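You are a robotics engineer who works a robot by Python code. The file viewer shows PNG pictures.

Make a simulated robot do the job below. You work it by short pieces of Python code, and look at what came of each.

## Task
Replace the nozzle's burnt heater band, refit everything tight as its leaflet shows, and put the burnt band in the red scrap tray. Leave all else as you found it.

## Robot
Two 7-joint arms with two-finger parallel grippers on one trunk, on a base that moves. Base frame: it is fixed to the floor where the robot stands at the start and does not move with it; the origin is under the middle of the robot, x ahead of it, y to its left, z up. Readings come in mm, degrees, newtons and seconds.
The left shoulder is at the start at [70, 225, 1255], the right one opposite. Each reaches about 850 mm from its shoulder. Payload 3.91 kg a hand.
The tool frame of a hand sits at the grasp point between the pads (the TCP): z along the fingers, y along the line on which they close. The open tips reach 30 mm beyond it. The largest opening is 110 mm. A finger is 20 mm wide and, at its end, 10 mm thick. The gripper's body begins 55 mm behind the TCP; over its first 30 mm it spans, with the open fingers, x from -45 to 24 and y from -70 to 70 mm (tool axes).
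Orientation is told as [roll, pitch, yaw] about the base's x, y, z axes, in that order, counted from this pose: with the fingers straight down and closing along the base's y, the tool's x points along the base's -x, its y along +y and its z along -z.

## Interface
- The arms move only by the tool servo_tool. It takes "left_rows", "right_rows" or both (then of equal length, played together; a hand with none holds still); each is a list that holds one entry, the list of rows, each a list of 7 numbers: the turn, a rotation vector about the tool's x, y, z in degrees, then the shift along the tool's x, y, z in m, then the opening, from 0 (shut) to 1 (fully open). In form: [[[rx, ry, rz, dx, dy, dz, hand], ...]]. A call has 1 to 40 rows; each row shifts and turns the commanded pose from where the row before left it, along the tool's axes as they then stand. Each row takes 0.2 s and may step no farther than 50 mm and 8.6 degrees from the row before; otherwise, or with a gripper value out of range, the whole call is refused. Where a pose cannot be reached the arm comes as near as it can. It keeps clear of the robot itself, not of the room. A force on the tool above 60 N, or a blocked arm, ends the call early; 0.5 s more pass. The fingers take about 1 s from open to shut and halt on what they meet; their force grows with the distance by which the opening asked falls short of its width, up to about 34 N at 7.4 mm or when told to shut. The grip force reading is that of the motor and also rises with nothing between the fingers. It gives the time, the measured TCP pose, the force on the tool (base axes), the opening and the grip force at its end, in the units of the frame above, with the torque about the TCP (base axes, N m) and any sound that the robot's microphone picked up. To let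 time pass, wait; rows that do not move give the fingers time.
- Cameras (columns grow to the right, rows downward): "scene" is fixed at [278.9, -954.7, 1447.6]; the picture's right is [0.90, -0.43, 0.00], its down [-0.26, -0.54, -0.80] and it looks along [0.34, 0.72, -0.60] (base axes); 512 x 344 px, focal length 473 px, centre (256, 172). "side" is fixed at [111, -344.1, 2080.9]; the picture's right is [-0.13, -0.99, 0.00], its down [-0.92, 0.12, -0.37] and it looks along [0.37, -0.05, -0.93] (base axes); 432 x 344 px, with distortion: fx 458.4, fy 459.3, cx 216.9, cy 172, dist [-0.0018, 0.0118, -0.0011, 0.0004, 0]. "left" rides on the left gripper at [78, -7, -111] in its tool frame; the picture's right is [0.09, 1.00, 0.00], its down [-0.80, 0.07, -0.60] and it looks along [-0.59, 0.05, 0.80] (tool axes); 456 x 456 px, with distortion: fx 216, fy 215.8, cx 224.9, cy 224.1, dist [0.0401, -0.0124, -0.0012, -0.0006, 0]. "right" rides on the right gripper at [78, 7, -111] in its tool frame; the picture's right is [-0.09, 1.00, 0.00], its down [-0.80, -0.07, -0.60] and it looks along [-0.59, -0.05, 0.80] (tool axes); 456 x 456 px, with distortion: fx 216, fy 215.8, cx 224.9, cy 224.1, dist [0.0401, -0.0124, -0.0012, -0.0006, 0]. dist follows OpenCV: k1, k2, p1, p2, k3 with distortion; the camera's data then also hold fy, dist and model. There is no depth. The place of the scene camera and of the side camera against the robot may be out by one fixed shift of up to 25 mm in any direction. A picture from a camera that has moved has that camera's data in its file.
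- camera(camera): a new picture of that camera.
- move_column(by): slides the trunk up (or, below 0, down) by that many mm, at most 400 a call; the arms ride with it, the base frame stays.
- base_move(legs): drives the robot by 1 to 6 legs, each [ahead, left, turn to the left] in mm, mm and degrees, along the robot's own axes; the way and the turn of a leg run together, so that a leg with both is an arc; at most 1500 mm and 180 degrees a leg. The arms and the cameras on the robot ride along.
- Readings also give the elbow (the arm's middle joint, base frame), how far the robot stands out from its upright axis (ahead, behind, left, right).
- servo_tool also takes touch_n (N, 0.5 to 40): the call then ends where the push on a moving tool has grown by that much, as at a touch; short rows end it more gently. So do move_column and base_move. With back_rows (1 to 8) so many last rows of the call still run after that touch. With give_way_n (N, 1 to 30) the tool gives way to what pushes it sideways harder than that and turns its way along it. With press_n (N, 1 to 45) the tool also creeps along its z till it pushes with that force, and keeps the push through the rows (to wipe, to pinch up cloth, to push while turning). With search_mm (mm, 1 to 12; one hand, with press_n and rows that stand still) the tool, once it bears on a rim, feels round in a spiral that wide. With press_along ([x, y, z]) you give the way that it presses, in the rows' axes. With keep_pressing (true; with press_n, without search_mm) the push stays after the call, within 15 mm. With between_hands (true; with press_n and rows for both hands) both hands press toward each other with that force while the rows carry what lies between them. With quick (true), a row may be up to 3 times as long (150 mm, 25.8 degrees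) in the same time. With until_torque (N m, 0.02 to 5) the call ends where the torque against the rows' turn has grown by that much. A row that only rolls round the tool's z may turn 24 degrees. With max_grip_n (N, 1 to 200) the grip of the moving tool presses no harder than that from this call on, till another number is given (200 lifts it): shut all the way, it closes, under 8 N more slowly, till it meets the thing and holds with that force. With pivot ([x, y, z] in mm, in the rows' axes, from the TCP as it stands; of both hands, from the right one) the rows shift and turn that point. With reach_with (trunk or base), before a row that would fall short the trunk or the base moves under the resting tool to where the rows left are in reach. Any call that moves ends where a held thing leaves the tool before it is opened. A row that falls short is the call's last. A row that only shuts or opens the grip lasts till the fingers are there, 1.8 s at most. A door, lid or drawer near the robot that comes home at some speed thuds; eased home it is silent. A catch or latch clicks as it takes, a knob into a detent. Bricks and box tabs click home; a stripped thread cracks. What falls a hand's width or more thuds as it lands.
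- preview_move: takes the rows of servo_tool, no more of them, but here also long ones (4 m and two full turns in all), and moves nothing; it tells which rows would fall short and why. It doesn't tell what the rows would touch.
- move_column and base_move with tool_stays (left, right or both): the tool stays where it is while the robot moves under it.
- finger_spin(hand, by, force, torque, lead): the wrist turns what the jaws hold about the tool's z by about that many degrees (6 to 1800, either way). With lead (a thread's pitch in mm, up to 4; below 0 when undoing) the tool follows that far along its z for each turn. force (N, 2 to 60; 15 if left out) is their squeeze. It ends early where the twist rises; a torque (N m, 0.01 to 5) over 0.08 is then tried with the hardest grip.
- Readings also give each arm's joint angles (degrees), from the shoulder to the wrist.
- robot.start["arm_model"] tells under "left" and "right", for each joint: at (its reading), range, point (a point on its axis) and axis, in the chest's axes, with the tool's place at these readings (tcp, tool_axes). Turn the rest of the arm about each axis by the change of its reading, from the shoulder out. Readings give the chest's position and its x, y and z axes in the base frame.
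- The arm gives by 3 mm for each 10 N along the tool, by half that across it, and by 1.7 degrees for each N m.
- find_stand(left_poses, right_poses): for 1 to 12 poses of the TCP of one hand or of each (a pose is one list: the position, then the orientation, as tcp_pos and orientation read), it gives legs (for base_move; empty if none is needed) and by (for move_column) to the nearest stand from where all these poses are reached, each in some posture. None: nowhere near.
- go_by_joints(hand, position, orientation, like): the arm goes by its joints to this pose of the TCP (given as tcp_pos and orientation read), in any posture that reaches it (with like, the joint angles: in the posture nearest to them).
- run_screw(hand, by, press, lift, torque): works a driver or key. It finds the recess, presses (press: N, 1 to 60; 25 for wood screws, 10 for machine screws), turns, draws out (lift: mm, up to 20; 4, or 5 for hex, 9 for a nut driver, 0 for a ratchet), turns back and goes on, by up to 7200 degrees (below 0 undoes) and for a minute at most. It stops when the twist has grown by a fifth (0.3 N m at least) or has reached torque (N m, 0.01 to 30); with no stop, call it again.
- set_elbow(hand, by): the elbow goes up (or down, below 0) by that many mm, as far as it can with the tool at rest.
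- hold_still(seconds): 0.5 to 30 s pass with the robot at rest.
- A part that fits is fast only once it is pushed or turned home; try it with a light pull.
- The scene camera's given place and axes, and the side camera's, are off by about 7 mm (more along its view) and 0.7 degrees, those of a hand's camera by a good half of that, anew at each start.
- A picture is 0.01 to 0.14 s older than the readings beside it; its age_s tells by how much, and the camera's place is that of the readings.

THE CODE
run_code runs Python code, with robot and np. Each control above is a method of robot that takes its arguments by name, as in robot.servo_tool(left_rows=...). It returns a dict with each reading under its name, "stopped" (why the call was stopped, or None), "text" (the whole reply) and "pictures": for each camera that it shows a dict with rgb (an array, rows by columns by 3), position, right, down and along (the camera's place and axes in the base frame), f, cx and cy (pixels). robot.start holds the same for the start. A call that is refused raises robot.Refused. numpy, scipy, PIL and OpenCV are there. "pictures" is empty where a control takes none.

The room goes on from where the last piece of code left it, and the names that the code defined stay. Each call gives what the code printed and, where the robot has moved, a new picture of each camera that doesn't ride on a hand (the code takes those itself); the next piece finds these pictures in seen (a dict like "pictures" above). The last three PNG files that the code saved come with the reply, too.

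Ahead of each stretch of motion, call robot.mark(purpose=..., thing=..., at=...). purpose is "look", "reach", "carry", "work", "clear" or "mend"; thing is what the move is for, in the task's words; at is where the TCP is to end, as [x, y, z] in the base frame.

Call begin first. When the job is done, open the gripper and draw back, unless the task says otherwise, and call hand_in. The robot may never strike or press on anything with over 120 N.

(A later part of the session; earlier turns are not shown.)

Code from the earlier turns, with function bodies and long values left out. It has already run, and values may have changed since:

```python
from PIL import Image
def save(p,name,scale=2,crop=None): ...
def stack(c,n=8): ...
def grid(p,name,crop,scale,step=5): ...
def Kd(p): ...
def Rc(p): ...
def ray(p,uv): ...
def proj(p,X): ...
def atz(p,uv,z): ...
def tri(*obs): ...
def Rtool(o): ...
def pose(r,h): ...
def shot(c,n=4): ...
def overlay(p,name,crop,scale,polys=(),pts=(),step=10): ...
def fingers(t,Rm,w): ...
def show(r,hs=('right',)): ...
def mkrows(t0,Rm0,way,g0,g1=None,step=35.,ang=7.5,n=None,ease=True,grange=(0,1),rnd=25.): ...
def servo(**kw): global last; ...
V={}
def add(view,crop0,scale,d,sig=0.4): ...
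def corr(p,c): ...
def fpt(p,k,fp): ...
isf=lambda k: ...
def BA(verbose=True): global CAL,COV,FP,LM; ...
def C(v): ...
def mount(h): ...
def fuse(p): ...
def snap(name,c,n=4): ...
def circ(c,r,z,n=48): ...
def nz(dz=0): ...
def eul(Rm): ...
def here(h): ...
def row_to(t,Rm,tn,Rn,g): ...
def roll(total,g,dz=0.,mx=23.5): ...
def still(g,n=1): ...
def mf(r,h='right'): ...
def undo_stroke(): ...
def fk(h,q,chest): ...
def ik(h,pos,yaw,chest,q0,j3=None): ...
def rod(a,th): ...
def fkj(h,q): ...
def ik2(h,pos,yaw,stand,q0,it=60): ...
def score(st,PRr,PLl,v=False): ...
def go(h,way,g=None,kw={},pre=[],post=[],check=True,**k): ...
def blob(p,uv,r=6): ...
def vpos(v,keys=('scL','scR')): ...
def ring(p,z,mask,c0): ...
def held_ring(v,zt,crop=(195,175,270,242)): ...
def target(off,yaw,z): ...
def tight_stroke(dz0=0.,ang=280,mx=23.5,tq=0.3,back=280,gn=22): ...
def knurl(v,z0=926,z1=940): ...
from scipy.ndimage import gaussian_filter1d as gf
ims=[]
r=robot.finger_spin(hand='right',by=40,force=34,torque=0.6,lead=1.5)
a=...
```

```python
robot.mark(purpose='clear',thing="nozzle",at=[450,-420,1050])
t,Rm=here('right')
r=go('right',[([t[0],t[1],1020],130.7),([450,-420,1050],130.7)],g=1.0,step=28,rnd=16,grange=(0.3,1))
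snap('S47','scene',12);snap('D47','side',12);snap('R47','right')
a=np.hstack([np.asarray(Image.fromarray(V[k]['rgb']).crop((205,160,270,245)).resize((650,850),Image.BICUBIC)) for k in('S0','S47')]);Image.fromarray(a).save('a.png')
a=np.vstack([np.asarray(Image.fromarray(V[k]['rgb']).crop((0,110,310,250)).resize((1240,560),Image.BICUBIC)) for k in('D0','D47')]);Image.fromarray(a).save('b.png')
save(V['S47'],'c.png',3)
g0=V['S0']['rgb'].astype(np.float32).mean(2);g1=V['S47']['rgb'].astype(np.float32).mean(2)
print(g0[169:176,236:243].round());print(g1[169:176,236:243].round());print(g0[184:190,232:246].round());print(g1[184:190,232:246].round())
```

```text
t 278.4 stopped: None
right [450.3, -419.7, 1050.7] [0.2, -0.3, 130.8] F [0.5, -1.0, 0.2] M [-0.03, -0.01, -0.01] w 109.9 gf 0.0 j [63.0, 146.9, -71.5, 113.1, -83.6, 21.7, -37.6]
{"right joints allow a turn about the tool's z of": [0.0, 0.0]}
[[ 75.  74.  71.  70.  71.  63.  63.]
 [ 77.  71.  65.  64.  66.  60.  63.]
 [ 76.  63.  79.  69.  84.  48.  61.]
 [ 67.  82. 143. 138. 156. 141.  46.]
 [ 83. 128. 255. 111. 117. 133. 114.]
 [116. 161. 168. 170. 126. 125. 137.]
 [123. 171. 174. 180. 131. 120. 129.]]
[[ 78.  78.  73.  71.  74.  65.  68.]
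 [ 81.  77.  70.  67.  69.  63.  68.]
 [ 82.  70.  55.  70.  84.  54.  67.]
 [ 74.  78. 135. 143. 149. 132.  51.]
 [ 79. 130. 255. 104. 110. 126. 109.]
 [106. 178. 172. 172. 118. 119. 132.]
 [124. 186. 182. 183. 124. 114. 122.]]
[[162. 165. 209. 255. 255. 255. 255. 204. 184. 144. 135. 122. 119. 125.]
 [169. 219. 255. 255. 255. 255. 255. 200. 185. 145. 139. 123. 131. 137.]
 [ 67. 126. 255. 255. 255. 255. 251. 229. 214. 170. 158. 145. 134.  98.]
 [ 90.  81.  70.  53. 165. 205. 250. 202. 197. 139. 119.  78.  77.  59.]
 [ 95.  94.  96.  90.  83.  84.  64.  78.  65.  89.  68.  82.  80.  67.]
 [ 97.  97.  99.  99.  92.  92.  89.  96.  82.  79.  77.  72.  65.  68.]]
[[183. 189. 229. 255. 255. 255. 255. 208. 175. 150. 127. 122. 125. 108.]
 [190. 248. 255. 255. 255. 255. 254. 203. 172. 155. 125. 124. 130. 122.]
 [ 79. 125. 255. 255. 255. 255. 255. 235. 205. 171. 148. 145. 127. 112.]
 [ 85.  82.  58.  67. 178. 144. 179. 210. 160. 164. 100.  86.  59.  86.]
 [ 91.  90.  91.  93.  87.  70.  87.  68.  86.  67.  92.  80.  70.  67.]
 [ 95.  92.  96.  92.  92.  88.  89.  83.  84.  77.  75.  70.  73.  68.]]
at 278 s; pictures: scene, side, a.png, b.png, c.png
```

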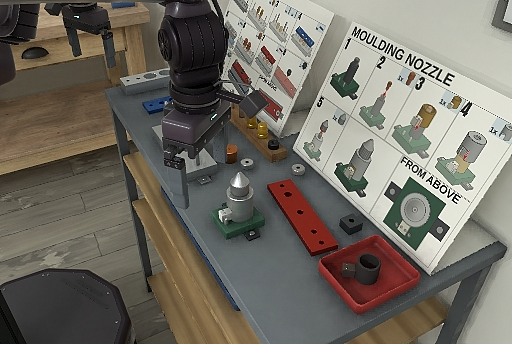

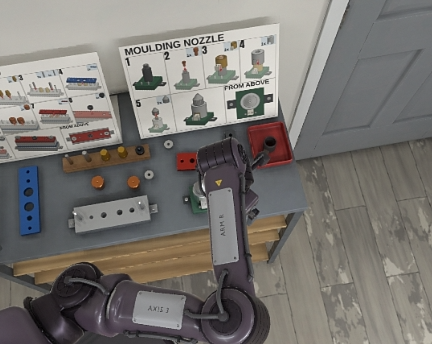

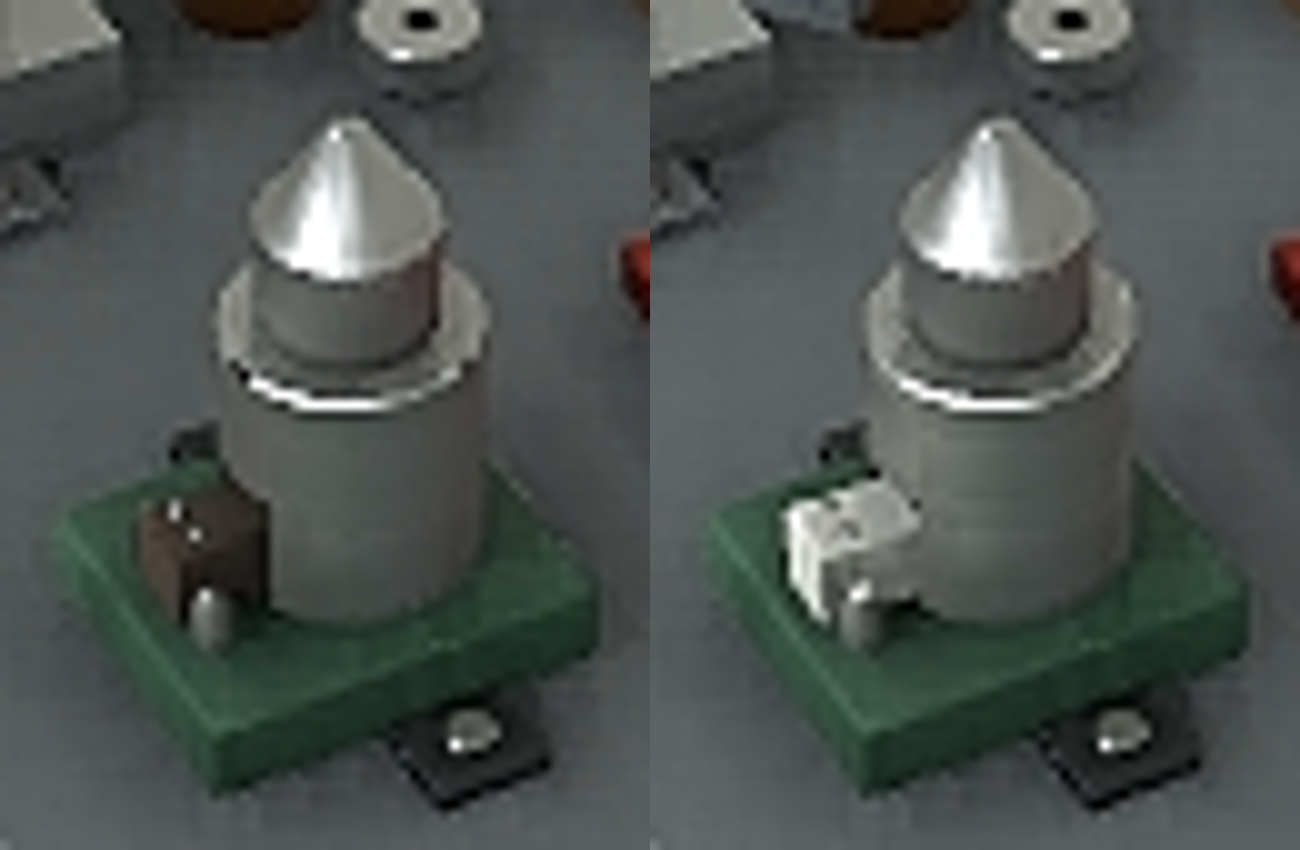

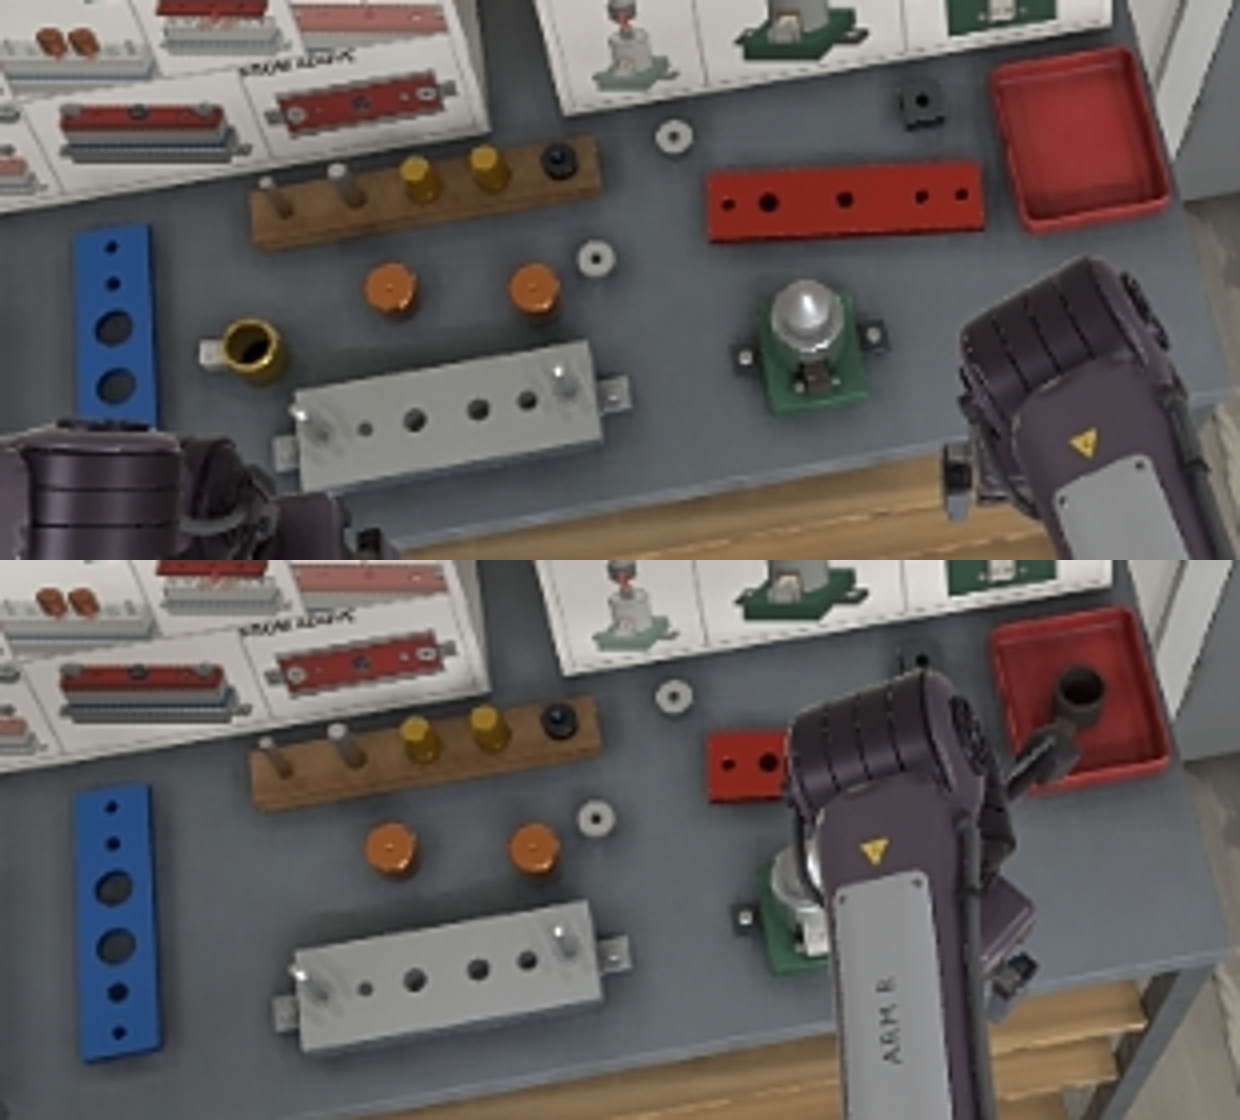

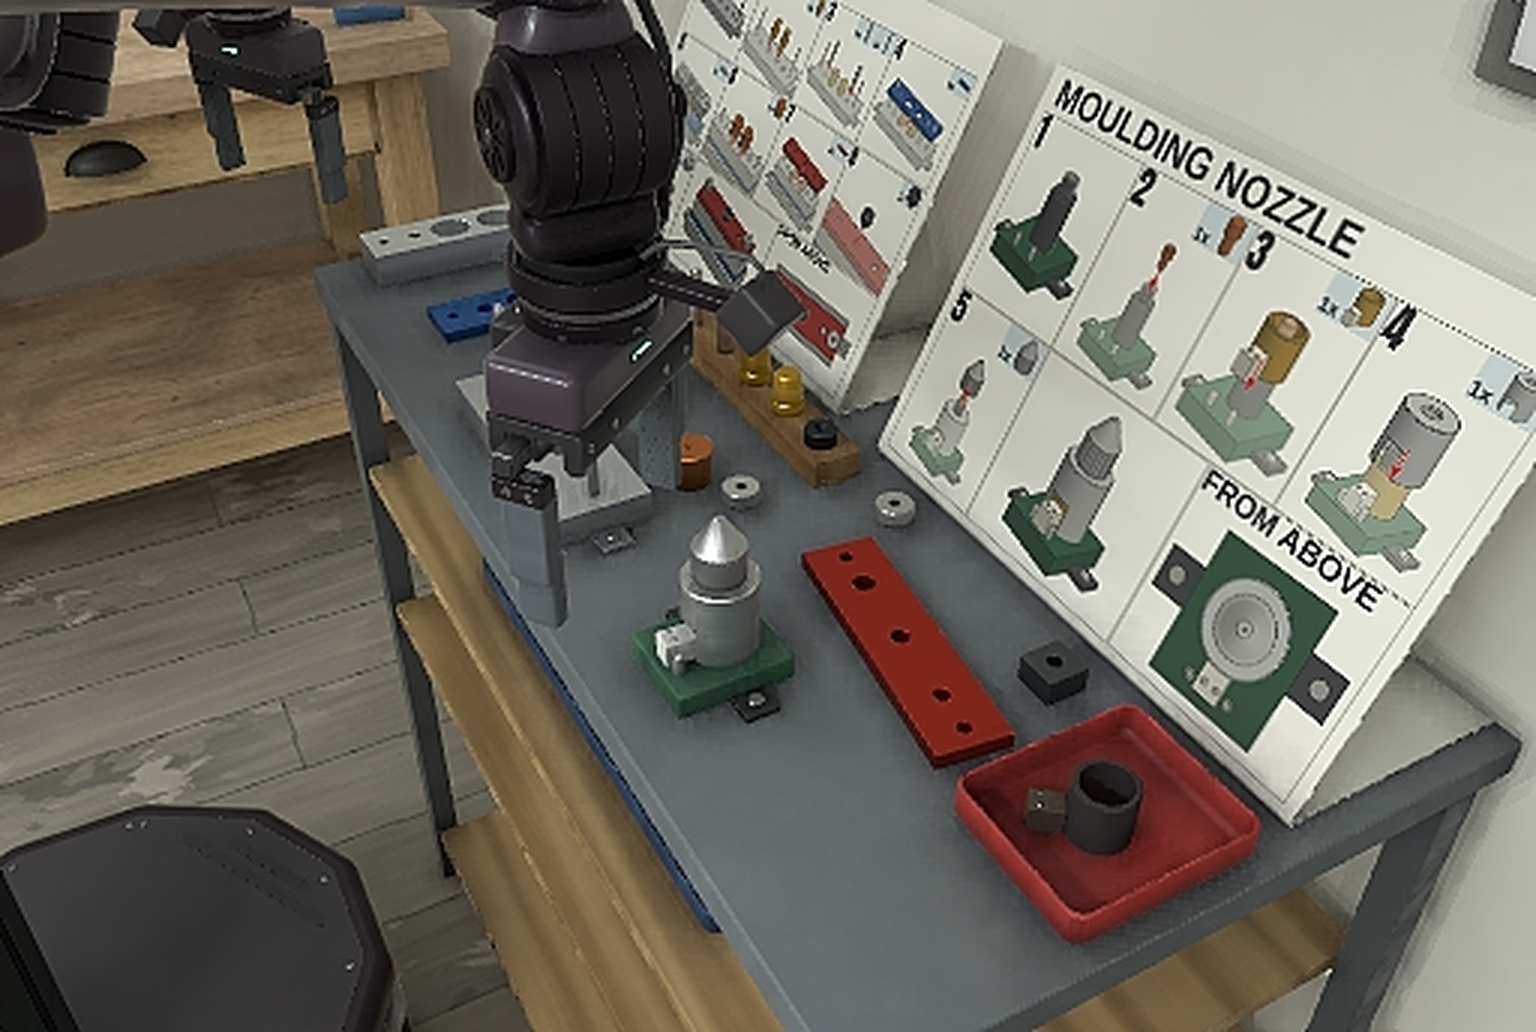

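Request:
hand_in()

```text
Handed in.
```

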